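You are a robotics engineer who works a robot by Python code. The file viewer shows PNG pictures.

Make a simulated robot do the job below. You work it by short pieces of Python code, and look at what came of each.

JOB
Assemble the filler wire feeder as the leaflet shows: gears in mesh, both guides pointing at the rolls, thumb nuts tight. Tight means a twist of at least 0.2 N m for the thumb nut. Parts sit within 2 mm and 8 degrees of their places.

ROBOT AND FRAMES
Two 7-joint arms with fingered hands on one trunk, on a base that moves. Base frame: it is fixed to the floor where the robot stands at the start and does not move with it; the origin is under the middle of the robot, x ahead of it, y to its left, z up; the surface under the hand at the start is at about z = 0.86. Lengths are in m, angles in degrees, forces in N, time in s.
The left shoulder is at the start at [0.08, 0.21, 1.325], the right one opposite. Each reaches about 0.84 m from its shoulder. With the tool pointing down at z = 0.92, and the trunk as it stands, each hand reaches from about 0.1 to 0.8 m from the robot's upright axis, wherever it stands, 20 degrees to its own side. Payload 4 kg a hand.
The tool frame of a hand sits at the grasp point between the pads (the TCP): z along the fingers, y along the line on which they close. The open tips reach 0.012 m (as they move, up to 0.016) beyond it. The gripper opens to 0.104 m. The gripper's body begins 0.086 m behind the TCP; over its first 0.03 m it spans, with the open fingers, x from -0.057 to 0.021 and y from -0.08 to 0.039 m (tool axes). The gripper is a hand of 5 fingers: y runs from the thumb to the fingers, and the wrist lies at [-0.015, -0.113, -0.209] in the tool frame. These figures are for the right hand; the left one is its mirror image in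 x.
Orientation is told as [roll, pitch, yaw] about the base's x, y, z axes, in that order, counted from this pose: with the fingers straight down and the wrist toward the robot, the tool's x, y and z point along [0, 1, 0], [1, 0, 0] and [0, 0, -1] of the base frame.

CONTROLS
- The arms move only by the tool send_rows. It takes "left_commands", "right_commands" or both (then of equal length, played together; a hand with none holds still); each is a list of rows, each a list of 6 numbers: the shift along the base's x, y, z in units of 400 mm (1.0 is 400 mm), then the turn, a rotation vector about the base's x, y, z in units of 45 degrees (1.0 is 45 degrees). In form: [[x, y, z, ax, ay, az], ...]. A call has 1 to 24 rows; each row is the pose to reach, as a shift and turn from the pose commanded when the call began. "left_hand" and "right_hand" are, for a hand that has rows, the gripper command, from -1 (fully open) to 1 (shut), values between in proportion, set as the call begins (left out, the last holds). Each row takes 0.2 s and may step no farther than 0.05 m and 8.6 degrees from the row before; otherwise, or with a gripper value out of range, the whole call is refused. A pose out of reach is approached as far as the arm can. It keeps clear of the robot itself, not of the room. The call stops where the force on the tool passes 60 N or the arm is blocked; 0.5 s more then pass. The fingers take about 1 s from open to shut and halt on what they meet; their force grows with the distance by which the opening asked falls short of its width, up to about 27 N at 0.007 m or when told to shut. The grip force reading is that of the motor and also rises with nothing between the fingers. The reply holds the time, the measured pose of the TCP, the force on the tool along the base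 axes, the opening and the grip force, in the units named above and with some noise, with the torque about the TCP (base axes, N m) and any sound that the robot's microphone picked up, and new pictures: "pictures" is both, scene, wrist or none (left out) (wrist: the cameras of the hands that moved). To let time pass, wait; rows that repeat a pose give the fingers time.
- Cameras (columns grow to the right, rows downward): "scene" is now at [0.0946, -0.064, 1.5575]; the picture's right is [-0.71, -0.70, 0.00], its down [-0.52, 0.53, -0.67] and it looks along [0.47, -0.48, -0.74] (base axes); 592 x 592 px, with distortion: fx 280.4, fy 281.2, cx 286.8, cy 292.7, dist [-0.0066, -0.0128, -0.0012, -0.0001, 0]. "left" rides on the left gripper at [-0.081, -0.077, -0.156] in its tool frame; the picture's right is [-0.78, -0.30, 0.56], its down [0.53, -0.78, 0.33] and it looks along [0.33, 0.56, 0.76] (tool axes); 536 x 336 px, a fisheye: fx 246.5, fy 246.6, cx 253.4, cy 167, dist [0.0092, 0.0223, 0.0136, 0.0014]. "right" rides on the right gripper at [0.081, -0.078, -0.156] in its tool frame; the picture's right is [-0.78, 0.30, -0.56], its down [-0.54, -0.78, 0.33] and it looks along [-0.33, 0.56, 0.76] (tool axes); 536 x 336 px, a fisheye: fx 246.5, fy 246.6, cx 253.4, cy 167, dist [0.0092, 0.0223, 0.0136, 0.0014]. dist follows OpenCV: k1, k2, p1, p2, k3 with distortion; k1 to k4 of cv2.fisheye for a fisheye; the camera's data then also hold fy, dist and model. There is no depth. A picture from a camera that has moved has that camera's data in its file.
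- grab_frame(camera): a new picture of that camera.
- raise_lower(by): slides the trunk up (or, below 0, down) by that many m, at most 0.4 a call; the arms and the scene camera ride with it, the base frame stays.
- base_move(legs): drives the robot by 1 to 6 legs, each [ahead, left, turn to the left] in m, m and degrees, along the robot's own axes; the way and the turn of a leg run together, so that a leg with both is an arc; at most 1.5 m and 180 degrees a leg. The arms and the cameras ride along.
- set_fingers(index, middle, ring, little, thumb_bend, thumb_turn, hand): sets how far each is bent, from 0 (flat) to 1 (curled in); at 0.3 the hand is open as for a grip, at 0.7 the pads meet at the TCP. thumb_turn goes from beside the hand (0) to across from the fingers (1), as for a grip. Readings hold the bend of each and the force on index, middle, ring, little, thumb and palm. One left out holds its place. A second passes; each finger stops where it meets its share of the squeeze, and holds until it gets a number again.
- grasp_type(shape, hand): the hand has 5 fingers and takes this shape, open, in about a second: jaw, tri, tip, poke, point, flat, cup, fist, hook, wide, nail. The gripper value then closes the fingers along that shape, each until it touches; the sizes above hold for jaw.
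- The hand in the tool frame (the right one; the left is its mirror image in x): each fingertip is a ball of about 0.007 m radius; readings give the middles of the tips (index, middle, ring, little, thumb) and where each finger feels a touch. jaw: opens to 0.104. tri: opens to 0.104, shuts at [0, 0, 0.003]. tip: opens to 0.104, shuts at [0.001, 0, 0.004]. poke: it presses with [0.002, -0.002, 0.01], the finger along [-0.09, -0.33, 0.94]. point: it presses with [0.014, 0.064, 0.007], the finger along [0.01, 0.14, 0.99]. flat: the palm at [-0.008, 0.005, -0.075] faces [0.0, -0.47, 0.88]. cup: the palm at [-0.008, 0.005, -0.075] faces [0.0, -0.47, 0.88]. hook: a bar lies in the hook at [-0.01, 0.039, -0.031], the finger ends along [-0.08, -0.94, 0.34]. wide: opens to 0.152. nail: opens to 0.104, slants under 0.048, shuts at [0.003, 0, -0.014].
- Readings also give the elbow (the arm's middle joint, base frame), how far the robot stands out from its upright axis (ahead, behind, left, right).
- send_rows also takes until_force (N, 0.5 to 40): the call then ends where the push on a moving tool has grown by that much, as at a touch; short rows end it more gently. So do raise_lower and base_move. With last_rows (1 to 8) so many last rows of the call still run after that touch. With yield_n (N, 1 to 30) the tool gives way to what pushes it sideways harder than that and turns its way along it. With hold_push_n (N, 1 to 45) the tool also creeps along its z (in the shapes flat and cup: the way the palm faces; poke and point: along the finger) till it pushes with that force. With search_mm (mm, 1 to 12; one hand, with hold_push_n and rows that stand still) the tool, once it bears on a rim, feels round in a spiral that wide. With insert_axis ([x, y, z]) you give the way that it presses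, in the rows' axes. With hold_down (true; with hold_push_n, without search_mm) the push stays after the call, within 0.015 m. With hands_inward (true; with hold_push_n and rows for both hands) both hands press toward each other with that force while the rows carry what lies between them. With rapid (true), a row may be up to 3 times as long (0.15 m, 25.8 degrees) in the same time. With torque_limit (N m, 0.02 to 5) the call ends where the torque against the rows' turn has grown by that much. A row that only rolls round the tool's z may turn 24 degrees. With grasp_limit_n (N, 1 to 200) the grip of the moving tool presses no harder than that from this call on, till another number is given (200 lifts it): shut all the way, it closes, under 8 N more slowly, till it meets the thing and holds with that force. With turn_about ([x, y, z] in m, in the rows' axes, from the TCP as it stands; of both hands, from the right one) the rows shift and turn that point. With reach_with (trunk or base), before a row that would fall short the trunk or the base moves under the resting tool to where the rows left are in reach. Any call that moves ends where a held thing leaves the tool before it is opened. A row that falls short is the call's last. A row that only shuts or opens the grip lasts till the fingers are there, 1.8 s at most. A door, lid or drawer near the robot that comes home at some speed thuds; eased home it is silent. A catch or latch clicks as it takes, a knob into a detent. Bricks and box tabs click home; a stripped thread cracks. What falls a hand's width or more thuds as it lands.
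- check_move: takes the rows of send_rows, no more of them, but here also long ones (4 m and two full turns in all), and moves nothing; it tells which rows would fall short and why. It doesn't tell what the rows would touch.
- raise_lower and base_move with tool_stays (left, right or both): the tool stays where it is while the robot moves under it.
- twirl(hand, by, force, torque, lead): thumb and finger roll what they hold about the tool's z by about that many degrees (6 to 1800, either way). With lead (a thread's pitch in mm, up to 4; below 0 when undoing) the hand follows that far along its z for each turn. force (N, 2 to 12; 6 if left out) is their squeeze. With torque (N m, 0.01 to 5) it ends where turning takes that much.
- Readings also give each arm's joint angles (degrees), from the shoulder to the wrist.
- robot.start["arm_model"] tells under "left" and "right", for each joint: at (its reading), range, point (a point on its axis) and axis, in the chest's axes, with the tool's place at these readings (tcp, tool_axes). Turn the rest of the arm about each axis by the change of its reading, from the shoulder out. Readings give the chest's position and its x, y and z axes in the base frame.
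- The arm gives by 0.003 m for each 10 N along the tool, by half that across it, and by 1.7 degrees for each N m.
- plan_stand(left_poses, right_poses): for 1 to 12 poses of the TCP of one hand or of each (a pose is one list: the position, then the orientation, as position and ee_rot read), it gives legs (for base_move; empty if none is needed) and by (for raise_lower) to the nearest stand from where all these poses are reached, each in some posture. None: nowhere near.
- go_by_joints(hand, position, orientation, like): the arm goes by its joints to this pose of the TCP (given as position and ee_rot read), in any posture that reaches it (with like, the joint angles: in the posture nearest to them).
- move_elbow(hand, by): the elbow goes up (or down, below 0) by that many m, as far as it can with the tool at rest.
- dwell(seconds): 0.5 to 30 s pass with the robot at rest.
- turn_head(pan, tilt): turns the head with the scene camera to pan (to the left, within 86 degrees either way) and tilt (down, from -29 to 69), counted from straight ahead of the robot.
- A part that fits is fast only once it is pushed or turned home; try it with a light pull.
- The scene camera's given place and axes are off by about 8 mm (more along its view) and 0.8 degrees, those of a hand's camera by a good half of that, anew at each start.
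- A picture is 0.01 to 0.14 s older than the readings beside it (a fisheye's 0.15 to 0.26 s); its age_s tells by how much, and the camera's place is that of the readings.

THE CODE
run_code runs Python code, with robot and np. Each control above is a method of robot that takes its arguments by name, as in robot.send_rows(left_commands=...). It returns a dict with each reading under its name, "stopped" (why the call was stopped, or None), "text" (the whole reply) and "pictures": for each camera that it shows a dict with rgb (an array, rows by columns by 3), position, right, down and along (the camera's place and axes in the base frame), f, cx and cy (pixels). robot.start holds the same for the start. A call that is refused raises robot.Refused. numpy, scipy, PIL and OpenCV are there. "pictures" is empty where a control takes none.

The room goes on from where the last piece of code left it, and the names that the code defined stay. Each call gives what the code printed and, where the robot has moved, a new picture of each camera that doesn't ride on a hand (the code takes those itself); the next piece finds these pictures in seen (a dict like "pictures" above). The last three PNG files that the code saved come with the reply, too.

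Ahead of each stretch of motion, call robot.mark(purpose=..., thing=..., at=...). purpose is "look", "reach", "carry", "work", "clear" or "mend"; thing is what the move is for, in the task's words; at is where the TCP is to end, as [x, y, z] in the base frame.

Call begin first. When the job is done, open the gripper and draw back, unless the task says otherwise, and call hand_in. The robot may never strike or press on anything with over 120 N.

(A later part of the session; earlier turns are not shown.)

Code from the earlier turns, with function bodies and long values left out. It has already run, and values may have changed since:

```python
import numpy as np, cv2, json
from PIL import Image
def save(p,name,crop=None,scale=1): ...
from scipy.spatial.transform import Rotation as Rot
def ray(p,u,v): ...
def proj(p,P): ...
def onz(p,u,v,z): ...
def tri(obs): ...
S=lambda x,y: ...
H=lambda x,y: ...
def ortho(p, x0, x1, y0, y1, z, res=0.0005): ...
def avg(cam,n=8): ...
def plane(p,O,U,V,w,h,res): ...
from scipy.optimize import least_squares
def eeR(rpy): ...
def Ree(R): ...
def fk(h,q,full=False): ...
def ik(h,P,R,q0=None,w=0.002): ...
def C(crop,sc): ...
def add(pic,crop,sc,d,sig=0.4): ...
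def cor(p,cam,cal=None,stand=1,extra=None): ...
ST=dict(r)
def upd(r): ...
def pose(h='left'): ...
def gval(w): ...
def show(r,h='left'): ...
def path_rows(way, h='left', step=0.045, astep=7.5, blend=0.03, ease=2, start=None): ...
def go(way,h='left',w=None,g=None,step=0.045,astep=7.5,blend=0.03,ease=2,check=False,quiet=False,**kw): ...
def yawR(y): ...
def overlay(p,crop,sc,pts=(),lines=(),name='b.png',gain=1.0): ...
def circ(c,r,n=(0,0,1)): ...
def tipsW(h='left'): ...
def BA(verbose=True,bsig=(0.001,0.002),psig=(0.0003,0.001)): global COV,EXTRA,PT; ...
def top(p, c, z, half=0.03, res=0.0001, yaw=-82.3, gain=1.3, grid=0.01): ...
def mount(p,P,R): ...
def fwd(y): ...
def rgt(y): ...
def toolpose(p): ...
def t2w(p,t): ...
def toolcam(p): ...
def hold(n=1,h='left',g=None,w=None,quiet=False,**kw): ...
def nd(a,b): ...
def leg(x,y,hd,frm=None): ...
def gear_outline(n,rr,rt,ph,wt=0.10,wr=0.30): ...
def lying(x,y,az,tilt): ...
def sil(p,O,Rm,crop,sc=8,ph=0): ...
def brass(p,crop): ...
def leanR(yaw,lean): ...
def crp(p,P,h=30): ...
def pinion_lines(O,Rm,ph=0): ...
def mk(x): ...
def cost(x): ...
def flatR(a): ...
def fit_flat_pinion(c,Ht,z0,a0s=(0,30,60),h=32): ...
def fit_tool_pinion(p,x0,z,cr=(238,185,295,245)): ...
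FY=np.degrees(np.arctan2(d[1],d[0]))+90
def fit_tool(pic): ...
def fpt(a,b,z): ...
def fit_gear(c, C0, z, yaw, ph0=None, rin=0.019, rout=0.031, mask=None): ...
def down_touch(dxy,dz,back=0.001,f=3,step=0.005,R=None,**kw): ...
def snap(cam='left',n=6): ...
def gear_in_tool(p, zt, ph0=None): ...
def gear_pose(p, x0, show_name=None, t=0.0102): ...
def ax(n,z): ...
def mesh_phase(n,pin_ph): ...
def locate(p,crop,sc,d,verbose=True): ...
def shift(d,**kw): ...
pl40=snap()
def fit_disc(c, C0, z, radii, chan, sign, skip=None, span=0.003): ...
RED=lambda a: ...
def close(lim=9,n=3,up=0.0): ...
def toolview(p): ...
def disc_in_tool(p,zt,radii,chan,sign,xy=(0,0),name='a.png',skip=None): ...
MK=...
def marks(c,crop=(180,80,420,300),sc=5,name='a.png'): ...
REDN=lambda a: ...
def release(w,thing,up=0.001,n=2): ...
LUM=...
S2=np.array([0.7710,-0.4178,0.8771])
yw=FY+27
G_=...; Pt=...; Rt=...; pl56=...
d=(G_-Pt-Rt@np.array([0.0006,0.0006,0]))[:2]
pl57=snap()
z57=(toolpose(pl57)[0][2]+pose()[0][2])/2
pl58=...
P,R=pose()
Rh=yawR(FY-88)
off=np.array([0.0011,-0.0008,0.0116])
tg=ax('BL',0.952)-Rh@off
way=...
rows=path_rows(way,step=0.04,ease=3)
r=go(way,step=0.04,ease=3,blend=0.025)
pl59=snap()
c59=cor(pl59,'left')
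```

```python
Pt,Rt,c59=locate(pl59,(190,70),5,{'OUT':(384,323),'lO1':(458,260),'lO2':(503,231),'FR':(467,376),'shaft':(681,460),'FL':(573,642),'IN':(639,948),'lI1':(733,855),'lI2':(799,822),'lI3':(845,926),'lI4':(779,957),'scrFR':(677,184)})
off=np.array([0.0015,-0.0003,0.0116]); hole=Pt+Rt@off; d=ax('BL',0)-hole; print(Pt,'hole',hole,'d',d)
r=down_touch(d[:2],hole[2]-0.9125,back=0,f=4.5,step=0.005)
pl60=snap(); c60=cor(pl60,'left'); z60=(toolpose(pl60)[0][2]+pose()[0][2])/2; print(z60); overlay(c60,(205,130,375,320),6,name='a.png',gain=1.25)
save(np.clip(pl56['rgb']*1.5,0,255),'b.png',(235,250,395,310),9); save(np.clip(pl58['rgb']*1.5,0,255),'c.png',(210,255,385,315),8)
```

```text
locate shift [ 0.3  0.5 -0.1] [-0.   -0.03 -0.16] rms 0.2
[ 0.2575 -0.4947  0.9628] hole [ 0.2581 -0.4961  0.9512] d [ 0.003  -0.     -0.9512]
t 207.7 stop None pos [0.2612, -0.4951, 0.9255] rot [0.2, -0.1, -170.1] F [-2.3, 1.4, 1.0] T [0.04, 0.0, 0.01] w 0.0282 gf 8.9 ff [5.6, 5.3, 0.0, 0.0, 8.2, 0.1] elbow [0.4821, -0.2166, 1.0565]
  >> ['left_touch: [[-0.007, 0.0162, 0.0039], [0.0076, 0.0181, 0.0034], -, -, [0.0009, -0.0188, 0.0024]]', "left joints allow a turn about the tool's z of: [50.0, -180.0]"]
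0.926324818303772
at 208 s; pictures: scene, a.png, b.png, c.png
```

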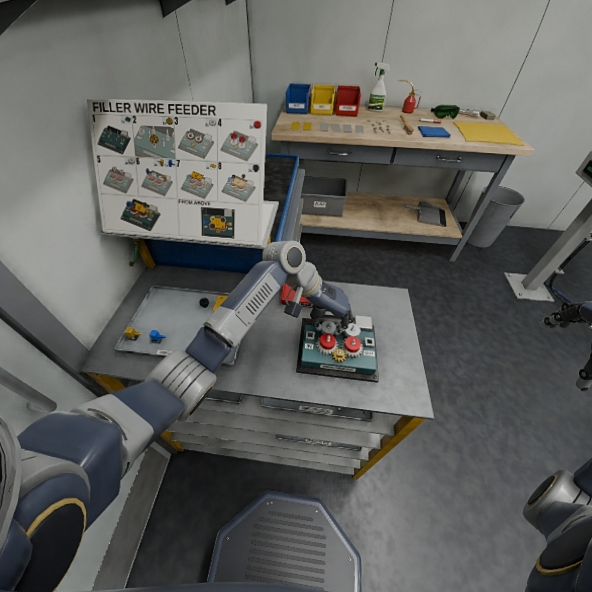

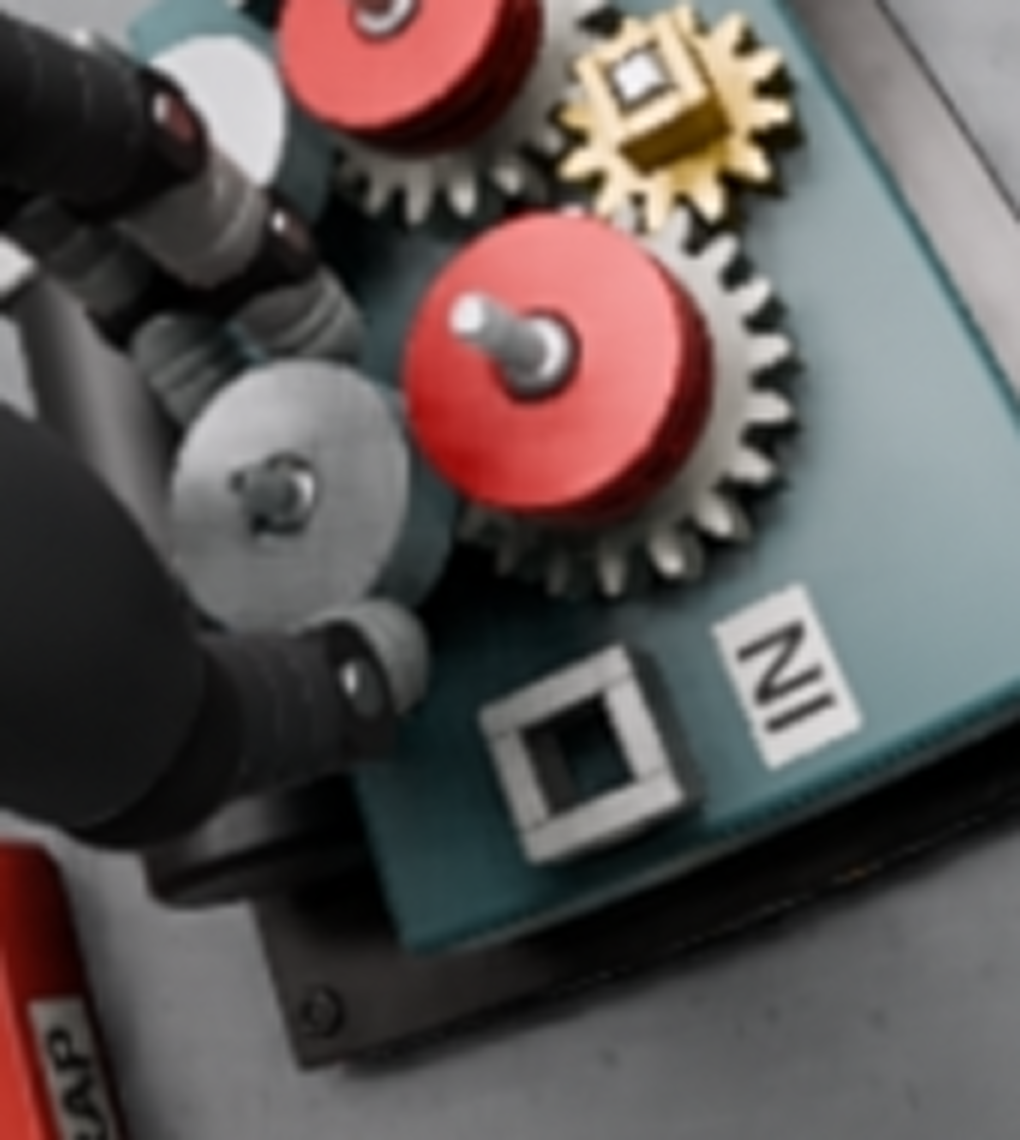

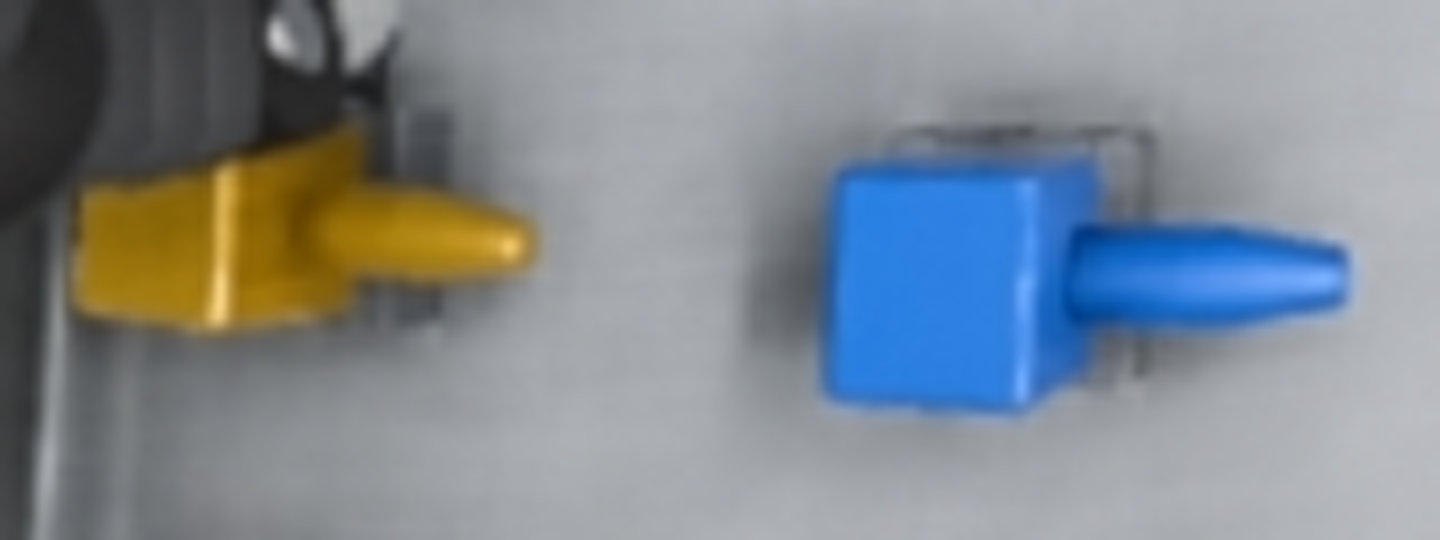

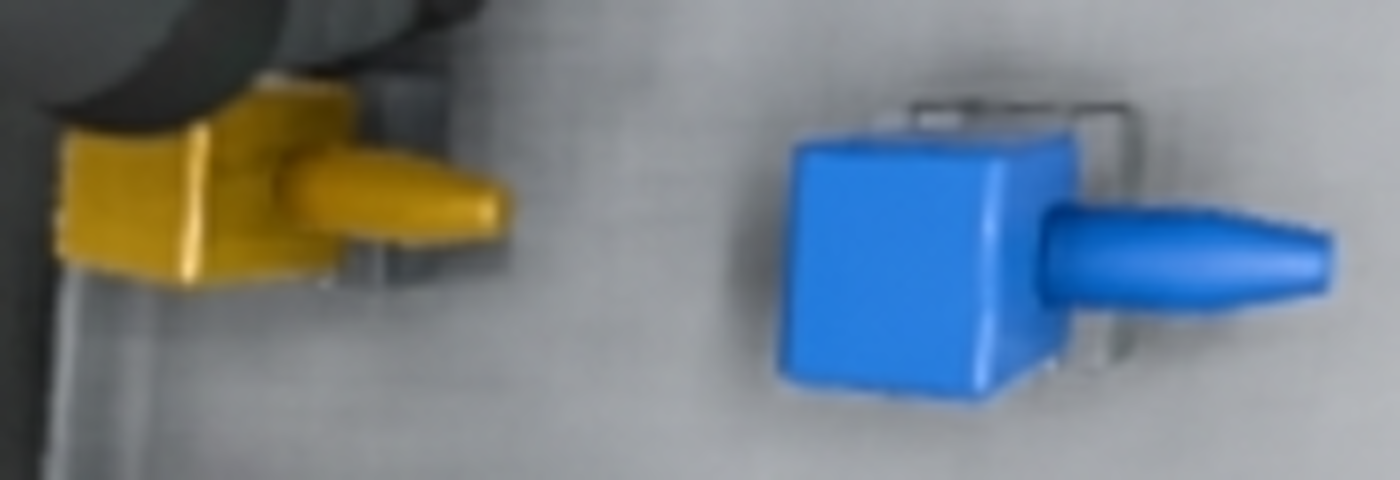

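```python
print(pose())
import inspect
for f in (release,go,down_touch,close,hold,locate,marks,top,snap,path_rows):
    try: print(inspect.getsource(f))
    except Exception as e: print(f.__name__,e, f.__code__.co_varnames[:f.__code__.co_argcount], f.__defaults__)
print(PT)
print(MK)
print({k:v for k,v in ST.items() if k not in('pictures','text')})
s=snap('scene'); save(s,'s.png')
l=snap('left'); save(l,'l.png',None,2)
```

```text
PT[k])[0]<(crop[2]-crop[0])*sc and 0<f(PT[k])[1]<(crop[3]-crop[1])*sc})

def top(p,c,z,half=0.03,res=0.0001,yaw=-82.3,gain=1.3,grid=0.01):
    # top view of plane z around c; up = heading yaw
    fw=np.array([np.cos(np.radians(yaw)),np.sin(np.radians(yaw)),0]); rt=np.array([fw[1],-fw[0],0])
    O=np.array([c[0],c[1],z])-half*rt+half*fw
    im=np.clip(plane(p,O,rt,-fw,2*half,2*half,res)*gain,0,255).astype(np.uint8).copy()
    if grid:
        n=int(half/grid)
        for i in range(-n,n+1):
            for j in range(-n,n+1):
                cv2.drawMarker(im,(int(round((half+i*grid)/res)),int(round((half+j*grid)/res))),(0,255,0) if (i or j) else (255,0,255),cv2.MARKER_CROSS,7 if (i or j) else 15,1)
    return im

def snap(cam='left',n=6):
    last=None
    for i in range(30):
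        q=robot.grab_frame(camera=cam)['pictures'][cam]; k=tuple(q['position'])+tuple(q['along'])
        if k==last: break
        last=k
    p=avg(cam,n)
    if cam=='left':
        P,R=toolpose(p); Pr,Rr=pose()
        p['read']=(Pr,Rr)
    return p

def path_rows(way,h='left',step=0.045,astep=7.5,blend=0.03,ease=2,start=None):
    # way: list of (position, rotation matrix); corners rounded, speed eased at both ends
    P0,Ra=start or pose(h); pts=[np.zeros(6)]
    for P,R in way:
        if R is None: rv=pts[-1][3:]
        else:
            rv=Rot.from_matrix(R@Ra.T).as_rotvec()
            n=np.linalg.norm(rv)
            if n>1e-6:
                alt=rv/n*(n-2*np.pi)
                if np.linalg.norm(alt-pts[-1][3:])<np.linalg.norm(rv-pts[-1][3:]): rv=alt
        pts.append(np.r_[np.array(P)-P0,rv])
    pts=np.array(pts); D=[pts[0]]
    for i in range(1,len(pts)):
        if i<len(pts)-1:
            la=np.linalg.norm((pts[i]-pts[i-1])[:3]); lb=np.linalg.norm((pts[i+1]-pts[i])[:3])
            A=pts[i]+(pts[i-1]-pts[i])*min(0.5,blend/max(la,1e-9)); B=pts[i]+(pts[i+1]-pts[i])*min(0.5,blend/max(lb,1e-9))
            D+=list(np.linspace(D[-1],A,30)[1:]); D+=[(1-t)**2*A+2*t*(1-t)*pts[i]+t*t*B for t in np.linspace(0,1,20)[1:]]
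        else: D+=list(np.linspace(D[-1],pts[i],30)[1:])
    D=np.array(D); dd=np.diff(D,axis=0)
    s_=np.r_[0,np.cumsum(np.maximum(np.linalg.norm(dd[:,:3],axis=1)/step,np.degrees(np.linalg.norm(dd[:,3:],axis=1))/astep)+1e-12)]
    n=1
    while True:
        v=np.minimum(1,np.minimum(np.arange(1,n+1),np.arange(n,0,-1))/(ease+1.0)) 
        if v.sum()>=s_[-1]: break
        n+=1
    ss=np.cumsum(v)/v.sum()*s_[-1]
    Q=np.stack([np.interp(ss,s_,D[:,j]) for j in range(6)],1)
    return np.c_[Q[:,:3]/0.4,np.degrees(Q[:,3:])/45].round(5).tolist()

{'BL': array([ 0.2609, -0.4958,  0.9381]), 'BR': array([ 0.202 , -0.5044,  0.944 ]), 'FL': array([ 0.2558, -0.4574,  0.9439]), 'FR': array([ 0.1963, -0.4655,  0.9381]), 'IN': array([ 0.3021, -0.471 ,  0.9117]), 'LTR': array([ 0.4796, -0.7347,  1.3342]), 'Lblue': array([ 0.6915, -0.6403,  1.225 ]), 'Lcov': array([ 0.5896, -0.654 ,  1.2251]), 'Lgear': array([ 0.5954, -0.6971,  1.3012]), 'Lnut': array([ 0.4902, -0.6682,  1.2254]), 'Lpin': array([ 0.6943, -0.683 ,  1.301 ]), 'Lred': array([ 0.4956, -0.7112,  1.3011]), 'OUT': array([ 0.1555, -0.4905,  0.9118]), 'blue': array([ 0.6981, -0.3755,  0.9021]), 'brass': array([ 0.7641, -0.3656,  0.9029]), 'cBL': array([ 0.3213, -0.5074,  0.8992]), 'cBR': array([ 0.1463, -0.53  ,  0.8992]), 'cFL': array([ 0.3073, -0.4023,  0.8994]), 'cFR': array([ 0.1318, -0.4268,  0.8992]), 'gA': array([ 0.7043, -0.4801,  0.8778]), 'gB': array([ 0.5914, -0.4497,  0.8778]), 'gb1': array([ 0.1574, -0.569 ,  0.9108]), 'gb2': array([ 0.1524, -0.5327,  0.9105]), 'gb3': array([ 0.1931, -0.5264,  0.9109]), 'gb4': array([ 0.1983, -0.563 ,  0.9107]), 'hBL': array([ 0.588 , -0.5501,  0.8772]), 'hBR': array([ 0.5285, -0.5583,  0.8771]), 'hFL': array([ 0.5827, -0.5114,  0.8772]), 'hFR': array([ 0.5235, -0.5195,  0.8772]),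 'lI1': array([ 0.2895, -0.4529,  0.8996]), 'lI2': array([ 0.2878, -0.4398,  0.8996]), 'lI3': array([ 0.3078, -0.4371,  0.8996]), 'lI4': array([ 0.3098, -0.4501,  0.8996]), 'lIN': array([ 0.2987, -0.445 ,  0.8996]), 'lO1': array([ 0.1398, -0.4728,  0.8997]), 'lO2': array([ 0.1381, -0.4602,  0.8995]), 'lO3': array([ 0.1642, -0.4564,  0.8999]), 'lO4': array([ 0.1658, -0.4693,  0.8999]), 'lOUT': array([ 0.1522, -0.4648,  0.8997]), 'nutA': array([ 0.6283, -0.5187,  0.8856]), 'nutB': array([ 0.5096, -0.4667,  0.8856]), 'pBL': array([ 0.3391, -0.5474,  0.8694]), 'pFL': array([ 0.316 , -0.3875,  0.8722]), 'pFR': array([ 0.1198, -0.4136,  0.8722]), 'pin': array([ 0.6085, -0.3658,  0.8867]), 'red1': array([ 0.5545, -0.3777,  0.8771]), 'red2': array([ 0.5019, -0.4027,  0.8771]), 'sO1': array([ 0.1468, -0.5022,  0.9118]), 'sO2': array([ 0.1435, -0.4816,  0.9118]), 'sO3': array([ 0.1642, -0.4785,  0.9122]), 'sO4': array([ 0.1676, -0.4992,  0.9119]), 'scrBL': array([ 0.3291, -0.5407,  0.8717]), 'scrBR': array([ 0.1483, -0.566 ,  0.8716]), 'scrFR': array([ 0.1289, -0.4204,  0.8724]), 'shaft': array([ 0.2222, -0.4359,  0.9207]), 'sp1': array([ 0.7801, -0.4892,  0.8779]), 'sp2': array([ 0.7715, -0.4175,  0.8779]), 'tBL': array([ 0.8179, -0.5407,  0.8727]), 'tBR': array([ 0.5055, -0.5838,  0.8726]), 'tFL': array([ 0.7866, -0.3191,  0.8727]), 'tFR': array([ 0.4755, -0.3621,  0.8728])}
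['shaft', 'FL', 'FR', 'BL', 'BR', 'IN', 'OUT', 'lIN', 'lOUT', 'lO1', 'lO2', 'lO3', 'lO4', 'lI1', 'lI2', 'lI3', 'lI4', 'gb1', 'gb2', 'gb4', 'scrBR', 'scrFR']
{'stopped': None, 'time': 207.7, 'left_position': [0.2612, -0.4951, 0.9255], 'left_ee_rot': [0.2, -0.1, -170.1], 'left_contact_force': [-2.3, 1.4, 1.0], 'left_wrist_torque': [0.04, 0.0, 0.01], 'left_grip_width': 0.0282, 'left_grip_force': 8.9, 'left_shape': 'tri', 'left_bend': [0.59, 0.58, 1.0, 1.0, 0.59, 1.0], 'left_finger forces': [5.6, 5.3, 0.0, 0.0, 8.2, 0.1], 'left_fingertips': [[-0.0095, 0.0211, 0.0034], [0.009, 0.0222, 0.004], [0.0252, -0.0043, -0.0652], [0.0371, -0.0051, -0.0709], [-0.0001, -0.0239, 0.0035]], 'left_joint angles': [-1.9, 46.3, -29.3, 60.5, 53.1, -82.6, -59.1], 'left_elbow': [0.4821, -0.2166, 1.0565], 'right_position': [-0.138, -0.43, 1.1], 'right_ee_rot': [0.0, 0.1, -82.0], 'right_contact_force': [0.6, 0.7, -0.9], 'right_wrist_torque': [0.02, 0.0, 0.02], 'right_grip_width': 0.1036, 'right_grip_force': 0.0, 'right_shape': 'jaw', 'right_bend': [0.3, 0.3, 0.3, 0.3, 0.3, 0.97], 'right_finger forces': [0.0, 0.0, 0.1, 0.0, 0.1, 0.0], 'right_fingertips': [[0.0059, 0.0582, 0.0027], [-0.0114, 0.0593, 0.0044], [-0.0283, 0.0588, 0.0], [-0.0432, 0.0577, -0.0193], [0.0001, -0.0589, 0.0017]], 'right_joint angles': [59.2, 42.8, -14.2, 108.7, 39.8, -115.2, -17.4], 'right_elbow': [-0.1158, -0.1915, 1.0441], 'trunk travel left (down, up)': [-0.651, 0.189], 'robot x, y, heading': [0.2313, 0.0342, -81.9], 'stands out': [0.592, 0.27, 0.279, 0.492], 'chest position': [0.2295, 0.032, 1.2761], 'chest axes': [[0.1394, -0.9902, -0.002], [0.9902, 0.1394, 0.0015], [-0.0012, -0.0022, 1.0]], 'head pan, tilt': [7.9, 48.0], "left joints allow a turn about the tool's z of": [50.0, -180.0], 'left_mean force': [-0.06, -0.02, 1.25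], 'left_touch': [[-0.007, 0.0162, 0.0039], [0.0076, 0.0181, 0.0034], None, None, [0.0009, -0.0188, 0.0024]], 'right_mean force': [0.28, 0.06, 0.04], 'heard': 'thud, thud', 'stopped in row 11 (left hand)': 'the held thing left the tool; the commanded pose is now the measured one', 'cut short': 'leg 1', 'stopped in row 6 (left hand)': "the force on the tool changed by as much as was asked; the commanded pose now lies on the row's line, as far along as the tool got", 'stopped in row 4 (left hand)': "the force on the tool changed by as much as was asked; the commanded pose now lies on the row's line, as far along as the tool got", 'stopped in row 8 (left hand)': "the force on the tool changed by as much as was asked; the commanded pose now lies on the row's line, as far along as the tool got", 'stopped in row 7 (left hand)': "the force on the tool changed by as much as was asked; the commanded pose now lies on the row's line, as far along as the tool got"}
at 208 s; pictures: s.png, l.png
```

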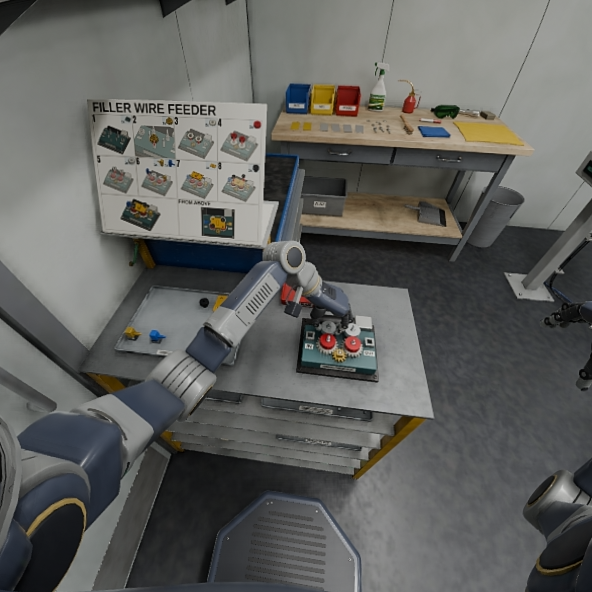

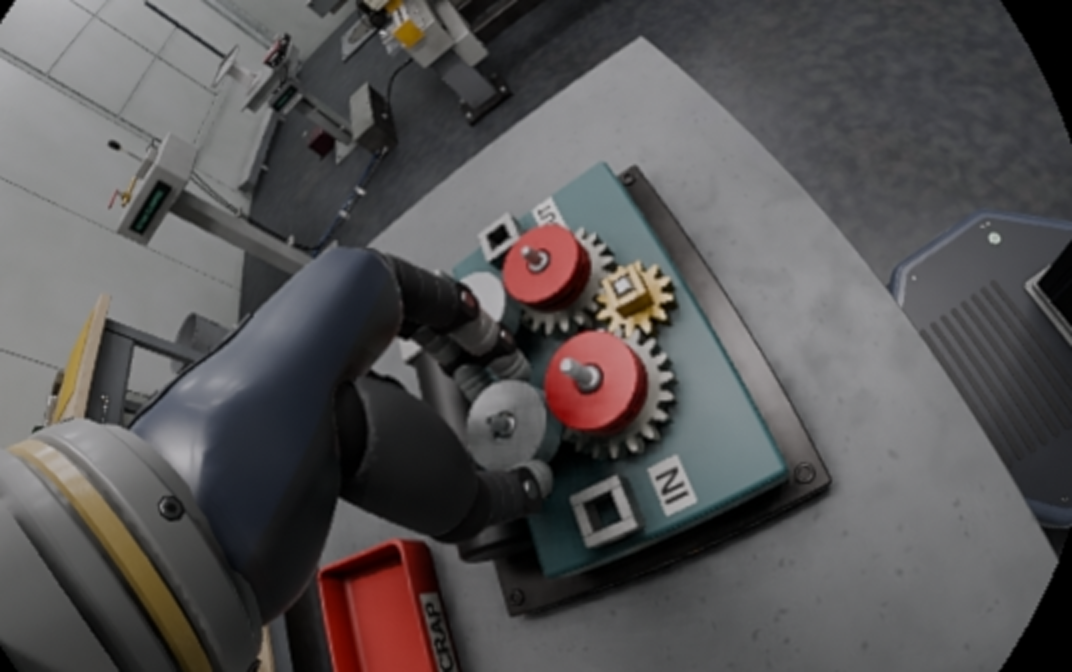

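```python
for nm,p in (('a',pl56),('b',pl58),('c',pl40)):
    c=cor(p,'left'); print(nm,np.round(c['position'],3),toolpose(p)[0].round(3))
    cr=crp(c,(PT['blue']+PT['brass'])/2,75); print(cr)
    overlay(c,cr,6,[PT['blue'],PT['brass']],name=nm+'.png',gain=1.3)
```

```text
a [ 0.657 -0.398  1.063] [ 0.771 -0.415  0.904]
(214, 202, 364, 336)
b [ 0.657 -0.399  1.035] [ 0.77  -0.417  0.876]
(191, 208, 341, 336)
c [ 0.589 -0.489  1.06 ] [ 0.704 -0.48   0.902]
(111, 234, 261, 336)
at 208 s; pictures: a.png, b.png, c.png
```

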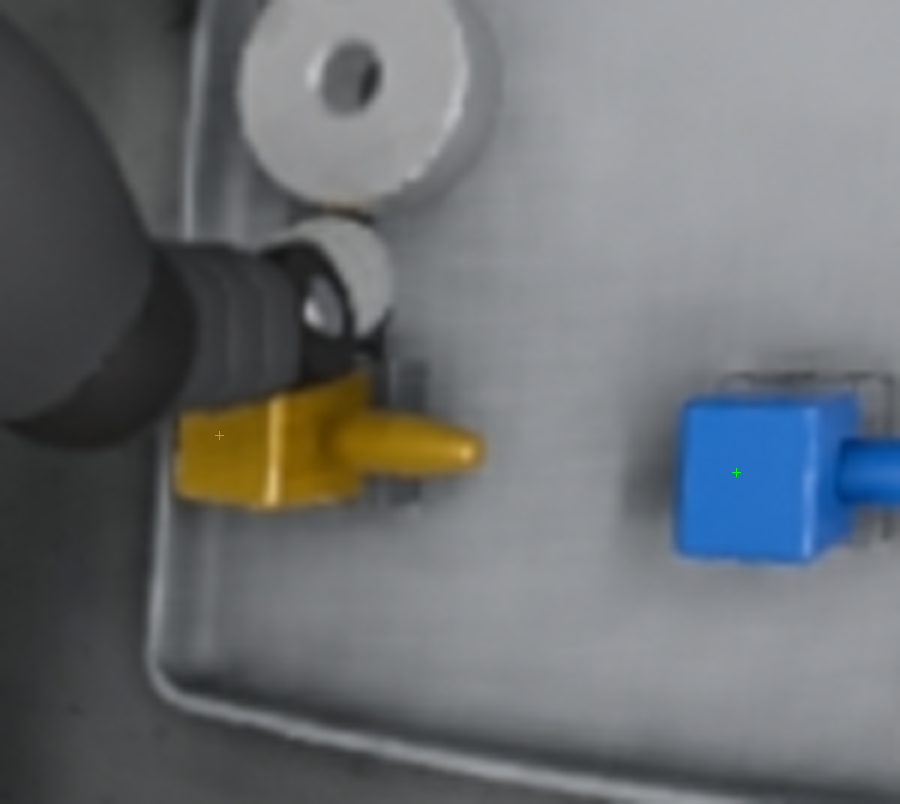

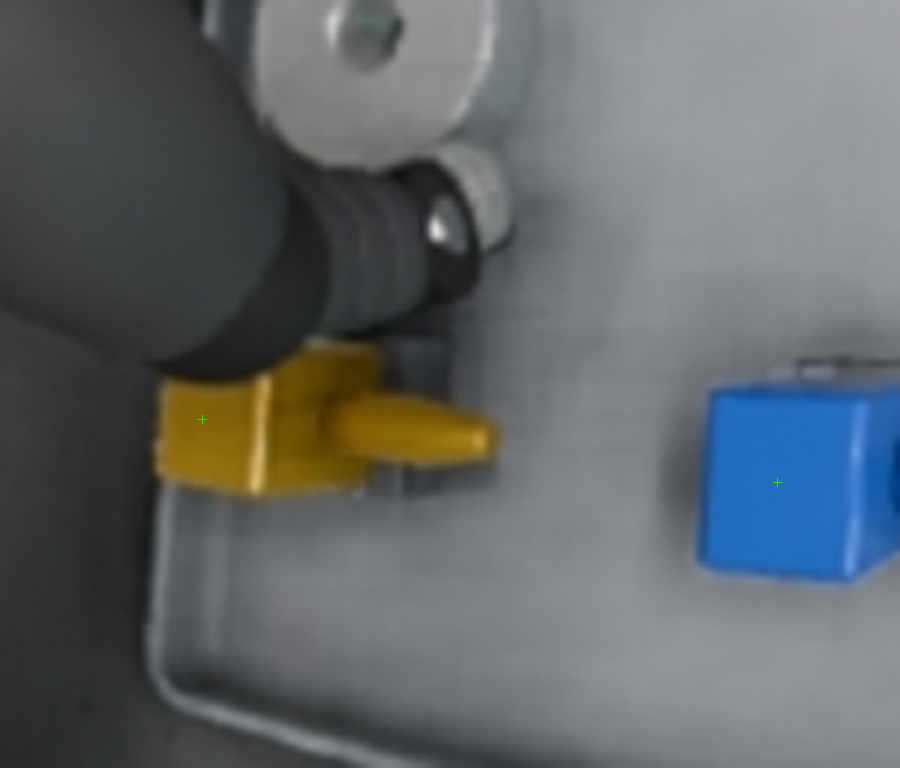

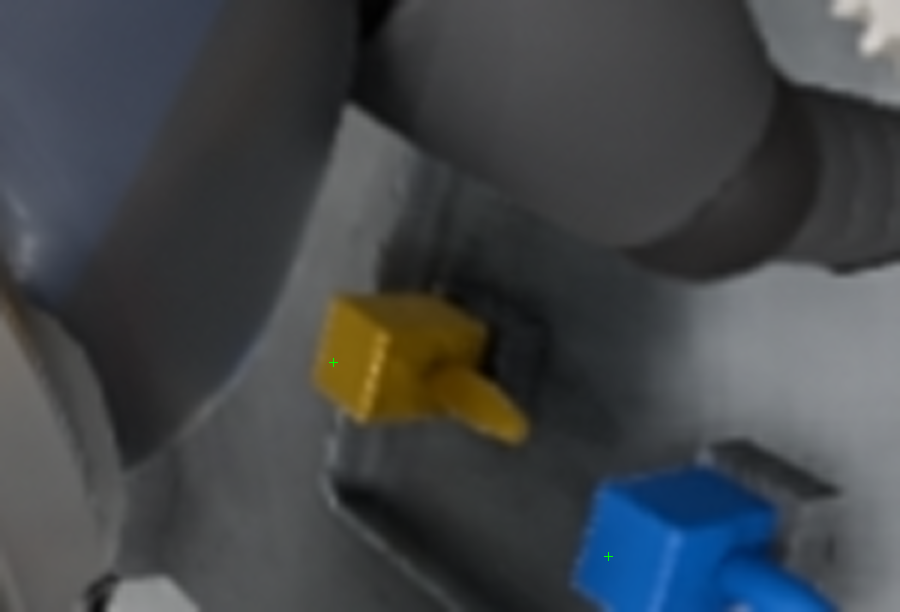

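```python
r=release(0.046,'second grey roll')
print(r['left_finger forces'])
P,R=pose()
hov=np.array([PT['blue'][0],PT['blue'][1],0.925])
way=[(np.r_[P[:2],1.0],None),(np.r_[hov[:2],0.985],yawR(FY)),(hov,yawR(FY))]
go(way,check=True,step=0.048,astep=8)
```

```text
t 208.6 stop None pos [0.264, -0.4978, 0.9255] rot [0.3, 0.0, -170.0] F [2.0, -0.6, 1.7] T [-0.04, 0.07, 0.07] w 0.0422 gf 0.1 ff [0.0, 3.1, 0.1, 0.0, 0.0, 0.1] elbow [0.4823, -0.2155, 1.0554]
  >> ['left_touch: [-, [0.0049, 0.0473, -0.0012], -, -, -]', "left joints allow a turn about the tool's z of: [50.0, -180.0]"]
[0.0, 3.1, 0.1, 0.0, 0.0, 0.1]
16 every row is in reach
left fingertips at the last pose, as now bent (base frame): [[0.692, -0.404, 0.921], [0.709, -0.4, 0.921], [0.72, -0.364, 0.988], [0.732, -0.362, 0.993], [0.692, -0.343, 0.922]]
at 209 s; pictures: scene
```

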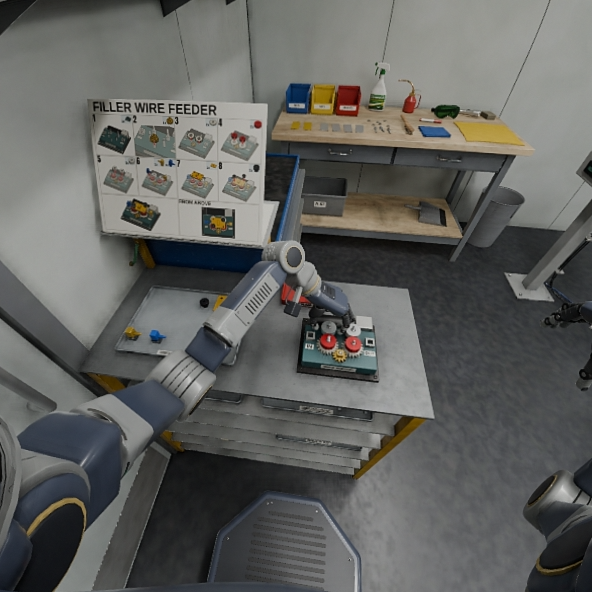

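```python
P=np.array([0.262,-0.496,0.9255])
P,R=pose()
way=[(np.r_[P[:2],1.0],None),(np.r_[hov[:2],0.985],yawR(FY)),(hov,yawR(FY))]
robot.mark(purpose='reach',thing='blue guide',at=[float(hov[0]),float(hov[1]),0.898])
r=go(way,step=0.048,astep=8,w=0.038)
pl60=snap('left'); c=cor(pl60,'left'); print(toolpose(pl60)[0],pose()[0])
cr=crp(c,PT['blue'],50); print(cr)
overlay(c,cr,8,[PT['blue']],name='a.png',gain=1.3)
Image.fromarray(top(c,PT['blue'],0.9022,half=0.03,res=0.00008,yaw=FY)).save('b.png')
s=snap('scene'); save(s,'s.png',(280,290,400,400),7)
```

```text
t 212.2 stop None pos [0.6965, -0.372, 0.926] rot [0.0, 0.1, -82.6] F [0.0, 0.5, 0.6] T [-0.02, 0.0, 0.0] w 0.0386 gf 0.0 ff [0.1, 0.0, 0.0, 0.0, 0.1, 0.0] elbow [0.5233, -0.0633, 0.9873]
  >> ["left joints allow a turn about the tool's z of: [160.0, -210.0]"]
[ 0.6985 -0.3711  0.9253] [ 0.6965 -0.372   0.926 ]
(217, 161, 317, 261)
at 212 s; pictures: scene, a.png, b.png, s.png
```

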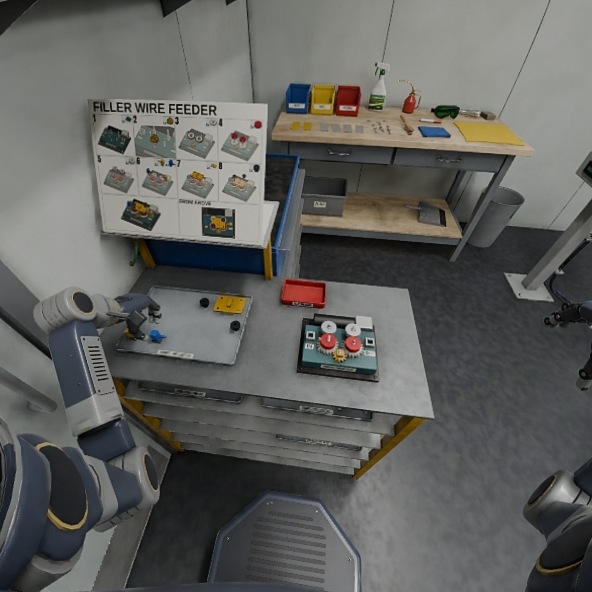

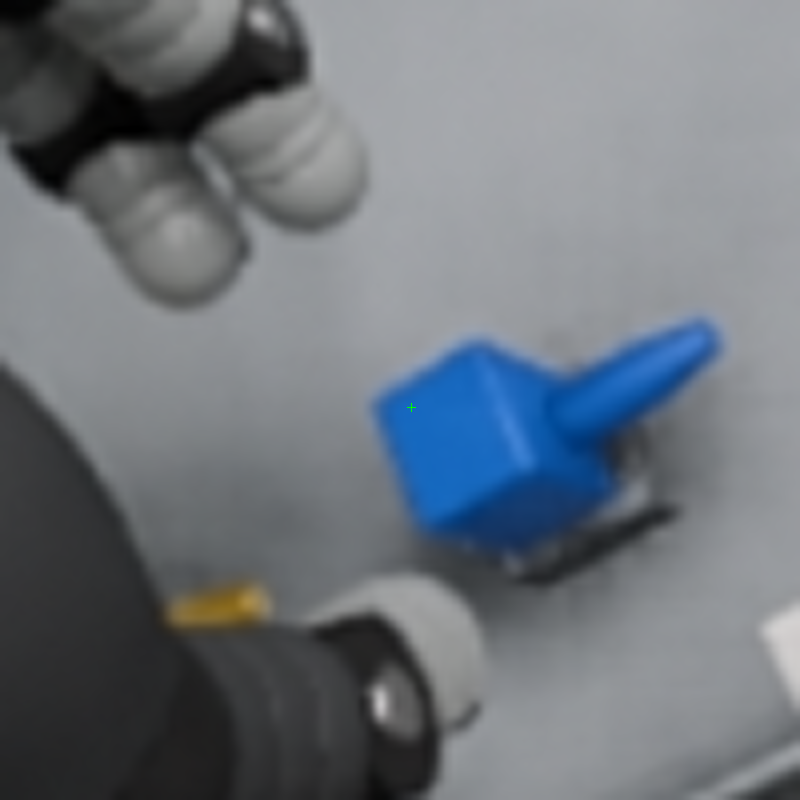

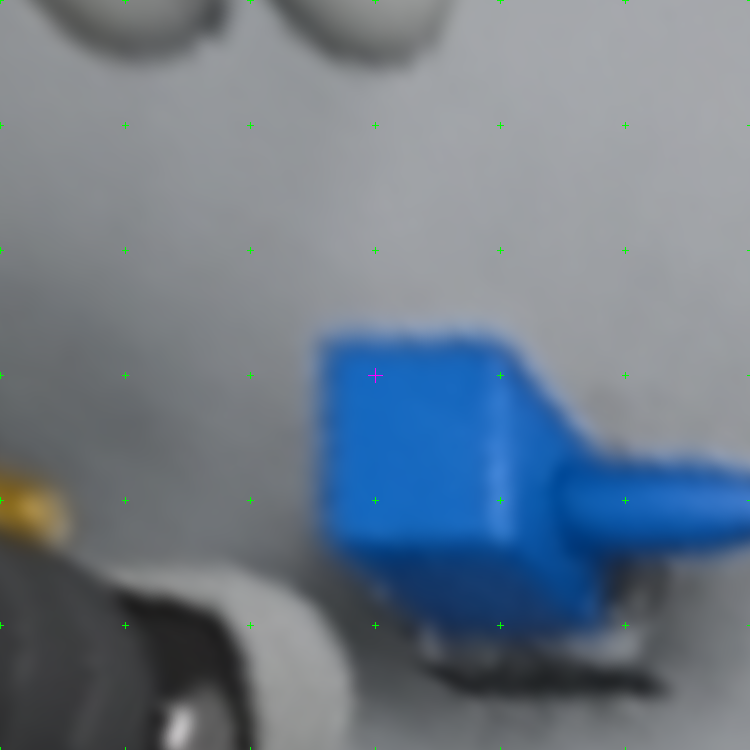

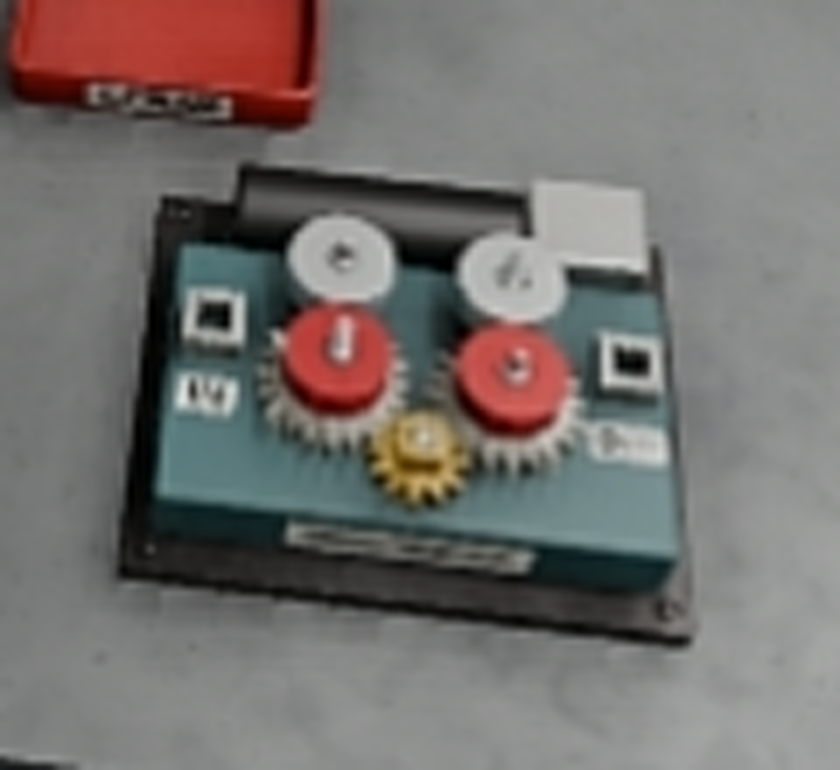

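```python
obs=[(pl56,(214,202),6,{'BL':(684,398),'BR':(815,398),'FR':(806,560),'FL':(676,553)}),
     (pl58,(191,208),6,{'BL':(710,388),'BR':(857,392),'FR':(848,580),'FL':(699,568)}),
     (pl60,(217,161),8,{'BL':(375,403),'BR':(480,341),'FR':(533,472),'FL':(422,528)}),
     (pl40,(111,234),6,{'BL':(603,483),'BR':(677,535),'FL':(575,580)})]
SG={'BL':(-1,1),'BR':(1,1),'FR':(1,-1),'FL':(-1,-1)}
def fitbox(obs,x0,sig=0.001):
    def res(x):
        out=[]
        for i,(p,cr,sc,d) in enumerate(obs):
            e=x[6+3*i:9+3*i]; c=cor(p,'left',extra=np.r_[e,0,0,0]); f=C(cr,sc)
            for k,v in d.items():
                W=x[:3]+SG[k][0]*x[3]/2*rgt(x[5])+SG[k][1]*x[4]/2*fwd(x[5])
                out+=list((proj(c,W)[0]-f(*v))/0.4)
            out+=list(e/sig)
        return np.array(out)
    o=least_squares(res,np.r_[x0,0.016,0.016,FY,np.zeros(3*len(obs))],x_scale=np.r_[[0.001]*5,1,[0.001]*3*len(obs)])
    return o
o=fitbox(obs,PT['blue']); print(o.x[:6].round(4),(o.x[6:].reshape(-1,3)*1000).round(1),np.abs(o.fun).max())
print(np.sqrt(np.diag(np.linalg.inv(o.jac.T@o.jac)))[:6])
print('rel to tool',o.x[:3]-(toolpose(pl60)[0]+o.x[12:15]))
print(ST['left_fingertips'])
s=snap('scene'); cs=cor(s,'scene'); cr=crp(cs,PT['blue'],30); overlay(cs,cr,12,[PT['blue'],o.x[:3]],name='s.png')
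```

```text
[  0.6986  -0.3739   0.8966   0.0149   0.0175 -82.2449] [[ 0.3  0.5 -0.6]
 [-1.   0.7 -0.5]
 [ 1.  -0.7  1.4]
 [-0.4 -0.5 -0.3]] 2.048002217936471
[0.0007 0.0006 0.0014 0.0002 0.0002 0.3813]
rel to tool [-0.001  -0.0021 -0.0302]
[[-0.0075, 0.0244, 0.0037], [0.0085, 0.0259, 0.0045], [0.0251, -0.0071, -0.0551], [0.0367, -0.0083, -0.062], [0.0002, -0.0271, 0.003]]
at 212 s; pictures: s.png
```

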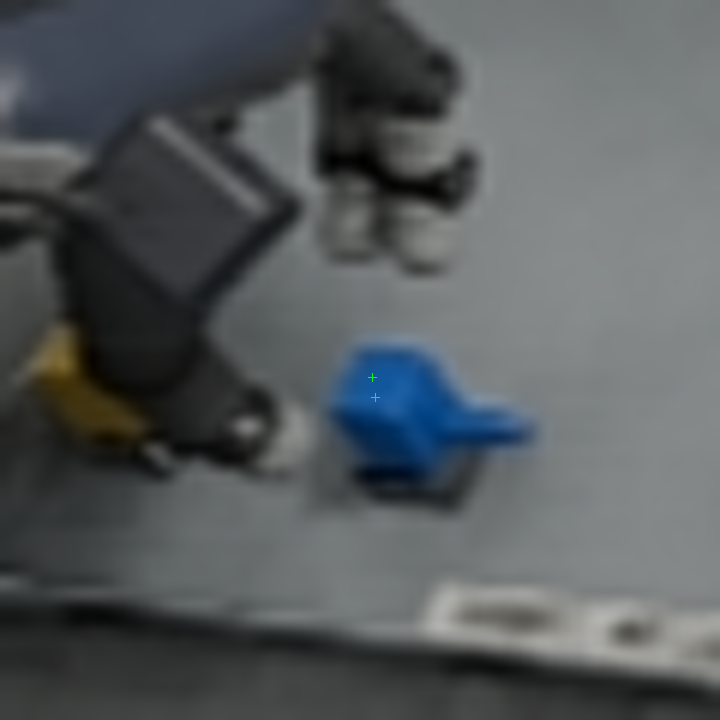

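```python
PT['blue']=o.x[:3].copy()
robot.mark(purpose='reach',thing='blue guide',at=[0.698,-0.374,0.893])
r=down_touch((-0.0008,-0.002),0.033,back=0,f=3,step=0.008,R=yawR(-82.3))
r=close(lim=8,n=3)
pl61=snap('left'); tv=toolview(pl61)
save(pl61,'a.png',(190,110,340,260),6)
print(r['left_touch'])
```

```text
t 213.9 stop None pos [0.6958, -0.3755, 0.8927] rot [-0.2, 0.0, -82.7] F [0.3, 0.4, 1.0] T [0.04, 0.01, -0.03] w 0.0386 gf 0.0 ff [0.1, 0.0, 0.0, 0.0, 0.0, 0.0] elbow [0.5074, -0.0573, 0.984]
  >> ["left joints allow a turn about the tool's z of: [160.0, -210.0]"]
t 216.4 stop None pos [0.6953, -0.3756, 0.8936] rot [0.0, -0.1, -82.2] F [-0.3, -1.3, 0.0] T [0.0, -0.01, -0.03] w 0.0134 gf 5.4 ff [2.5, 4.4, 0.0, 0.0, 5.5, 0.1] elbow [0.5068, -0.0569, 0.9841]
  >> ['left_mean force: [0.15, -0.5, 0.29]', 'left_touch: [[-0.0065, 0.0073, 0.0047], [0.0082, 0.0079, 0.0032], -, -, [0.0002, -0.0098, 0.0035]]', 'right_mean force: [0.02, 0.07, 0.05]', "left joints allow a turn about the tool's z of: [160.0, -210.0]"]
[[-0.0079, 0.0131, 0.0039], [0.0088, 0.013, 0.0044], [0.0255, -0.006, -0.0644], [0.0364, -0.0073, -0.0688], [0.0005, -0.0163, 0.0031]]
[[-0.0065, 0.0073, 0.0047], [0.0082, 0.0079, 0.0032], None, None, [0.0002, -0.0098, 0.0035]]
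at 216 s; pictures: scene, a.png
```

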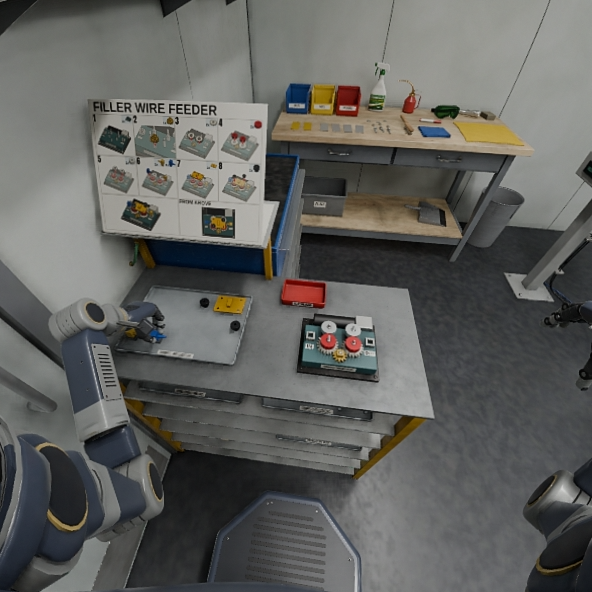

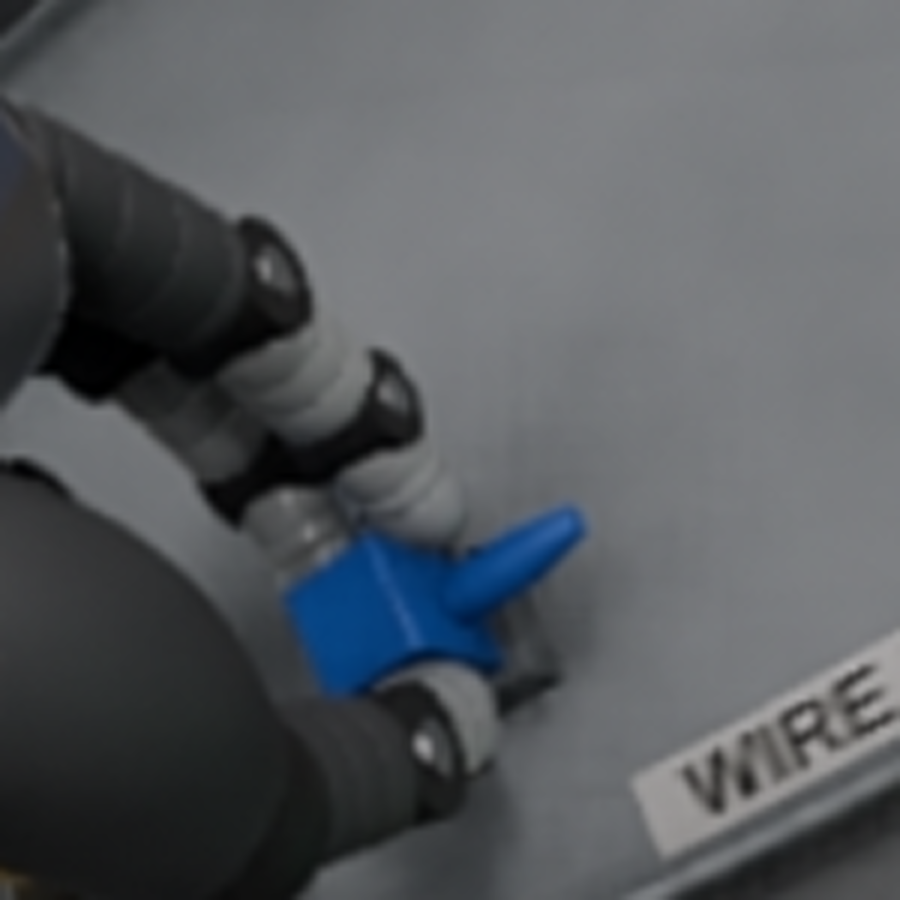

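```python
print({k:ST[k] for k in ('left_grip_force','left_finger forces')})
def gmodel(x,dims):
    # x: centre of top (toolview frame: X fwd(tool y), Y left(tool x), Z up), rotvec; nozzle along -Y
    a,b,h,zn,ln=dims; Rm=Rot.from_rotvec(x[3:6]).as_matrix()
    d={'BL':(b/2,a/2,0),'BR':(b/2,-a/2,0),'FR':(-b/2,-a/2,0),'FL':(-b/2,a/2,0),'FRb':(-b/2,-a/2,-h),'BRb':(b/2,-a/2,-h),'FLb':(-b/2,a/2,-h),'BLb':(b/2,a/2,-h),'tip':(0,-ln,-zn),'root':(0,-a/2,-zn)}
    return {k:x[:3]+Rm@np.array(v) for k,v in d.items()}
f=C((190,110),6); d61={'BL':(284,597),'BR':(371,533),'FR':(416,662),'FL':(330,697),'FRb':(503,665),'tip':(576,521),'root':(457,600)}
def res(x):
    g=gmodel(x,x[6:]); out=[(proj(tv,g[k])[0]-f(*v))/(0.35 if k!='root' else 0.8) for k,v in d61.items()]
    return np.r_[np.concatenate(out),(x[0]+0.0014)/0.0005,x[3:5]/0.01,x[5]/0.03,(x[6]-0.0152)/0.0006,(x[7]-0.0175)/0.0005]
o=least_squares(res,np.r_[0,0,0.003,0,0,0,0.015,0.0175,0.022,0.015,0.028],x_scale=0.001)
print((o.x[:3]*1000).round(1),np.degrees(o.x[3:6]).round(1),(o.x[6:]*1000).round(1),np.abs(o.fun).max())
print((np.sqrt(np.diag(np.linalg.inv(o.jac.T@o.jac)))*1000).round(1))
g=gmodel(o.x,o.x[6:])
def glines(g): return [np.array([g[k] for k in ks]) for ks in (('BL','BR','FR','FL','BL'),('FR','FRb','BRb','BR'),('FRb','FLb','FL'),('root','tip'),('BL','BLb','FLb'),('BLb','BRb'))]
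overlay(tv,(220,180,300,250),12,lines=glines(g),name='a.png',gain=1.5)
```

```text
{'left_grip_force': 5.4, 'left_finger forces': [2.5, 4.4, 0.0, 0.0, 5.5, 0.1]}
[-1.3  2.3  5.6] [-0.9 -1.3  1.7] [14.9 17.3 21.2 13.1 29.1] 5.934983520830883
[ 0.5  0.6  1.   9.1  9.  11.6  0.3  0.3  0.7  0.8  0.4]
at 216 s; pictures: a.png
```

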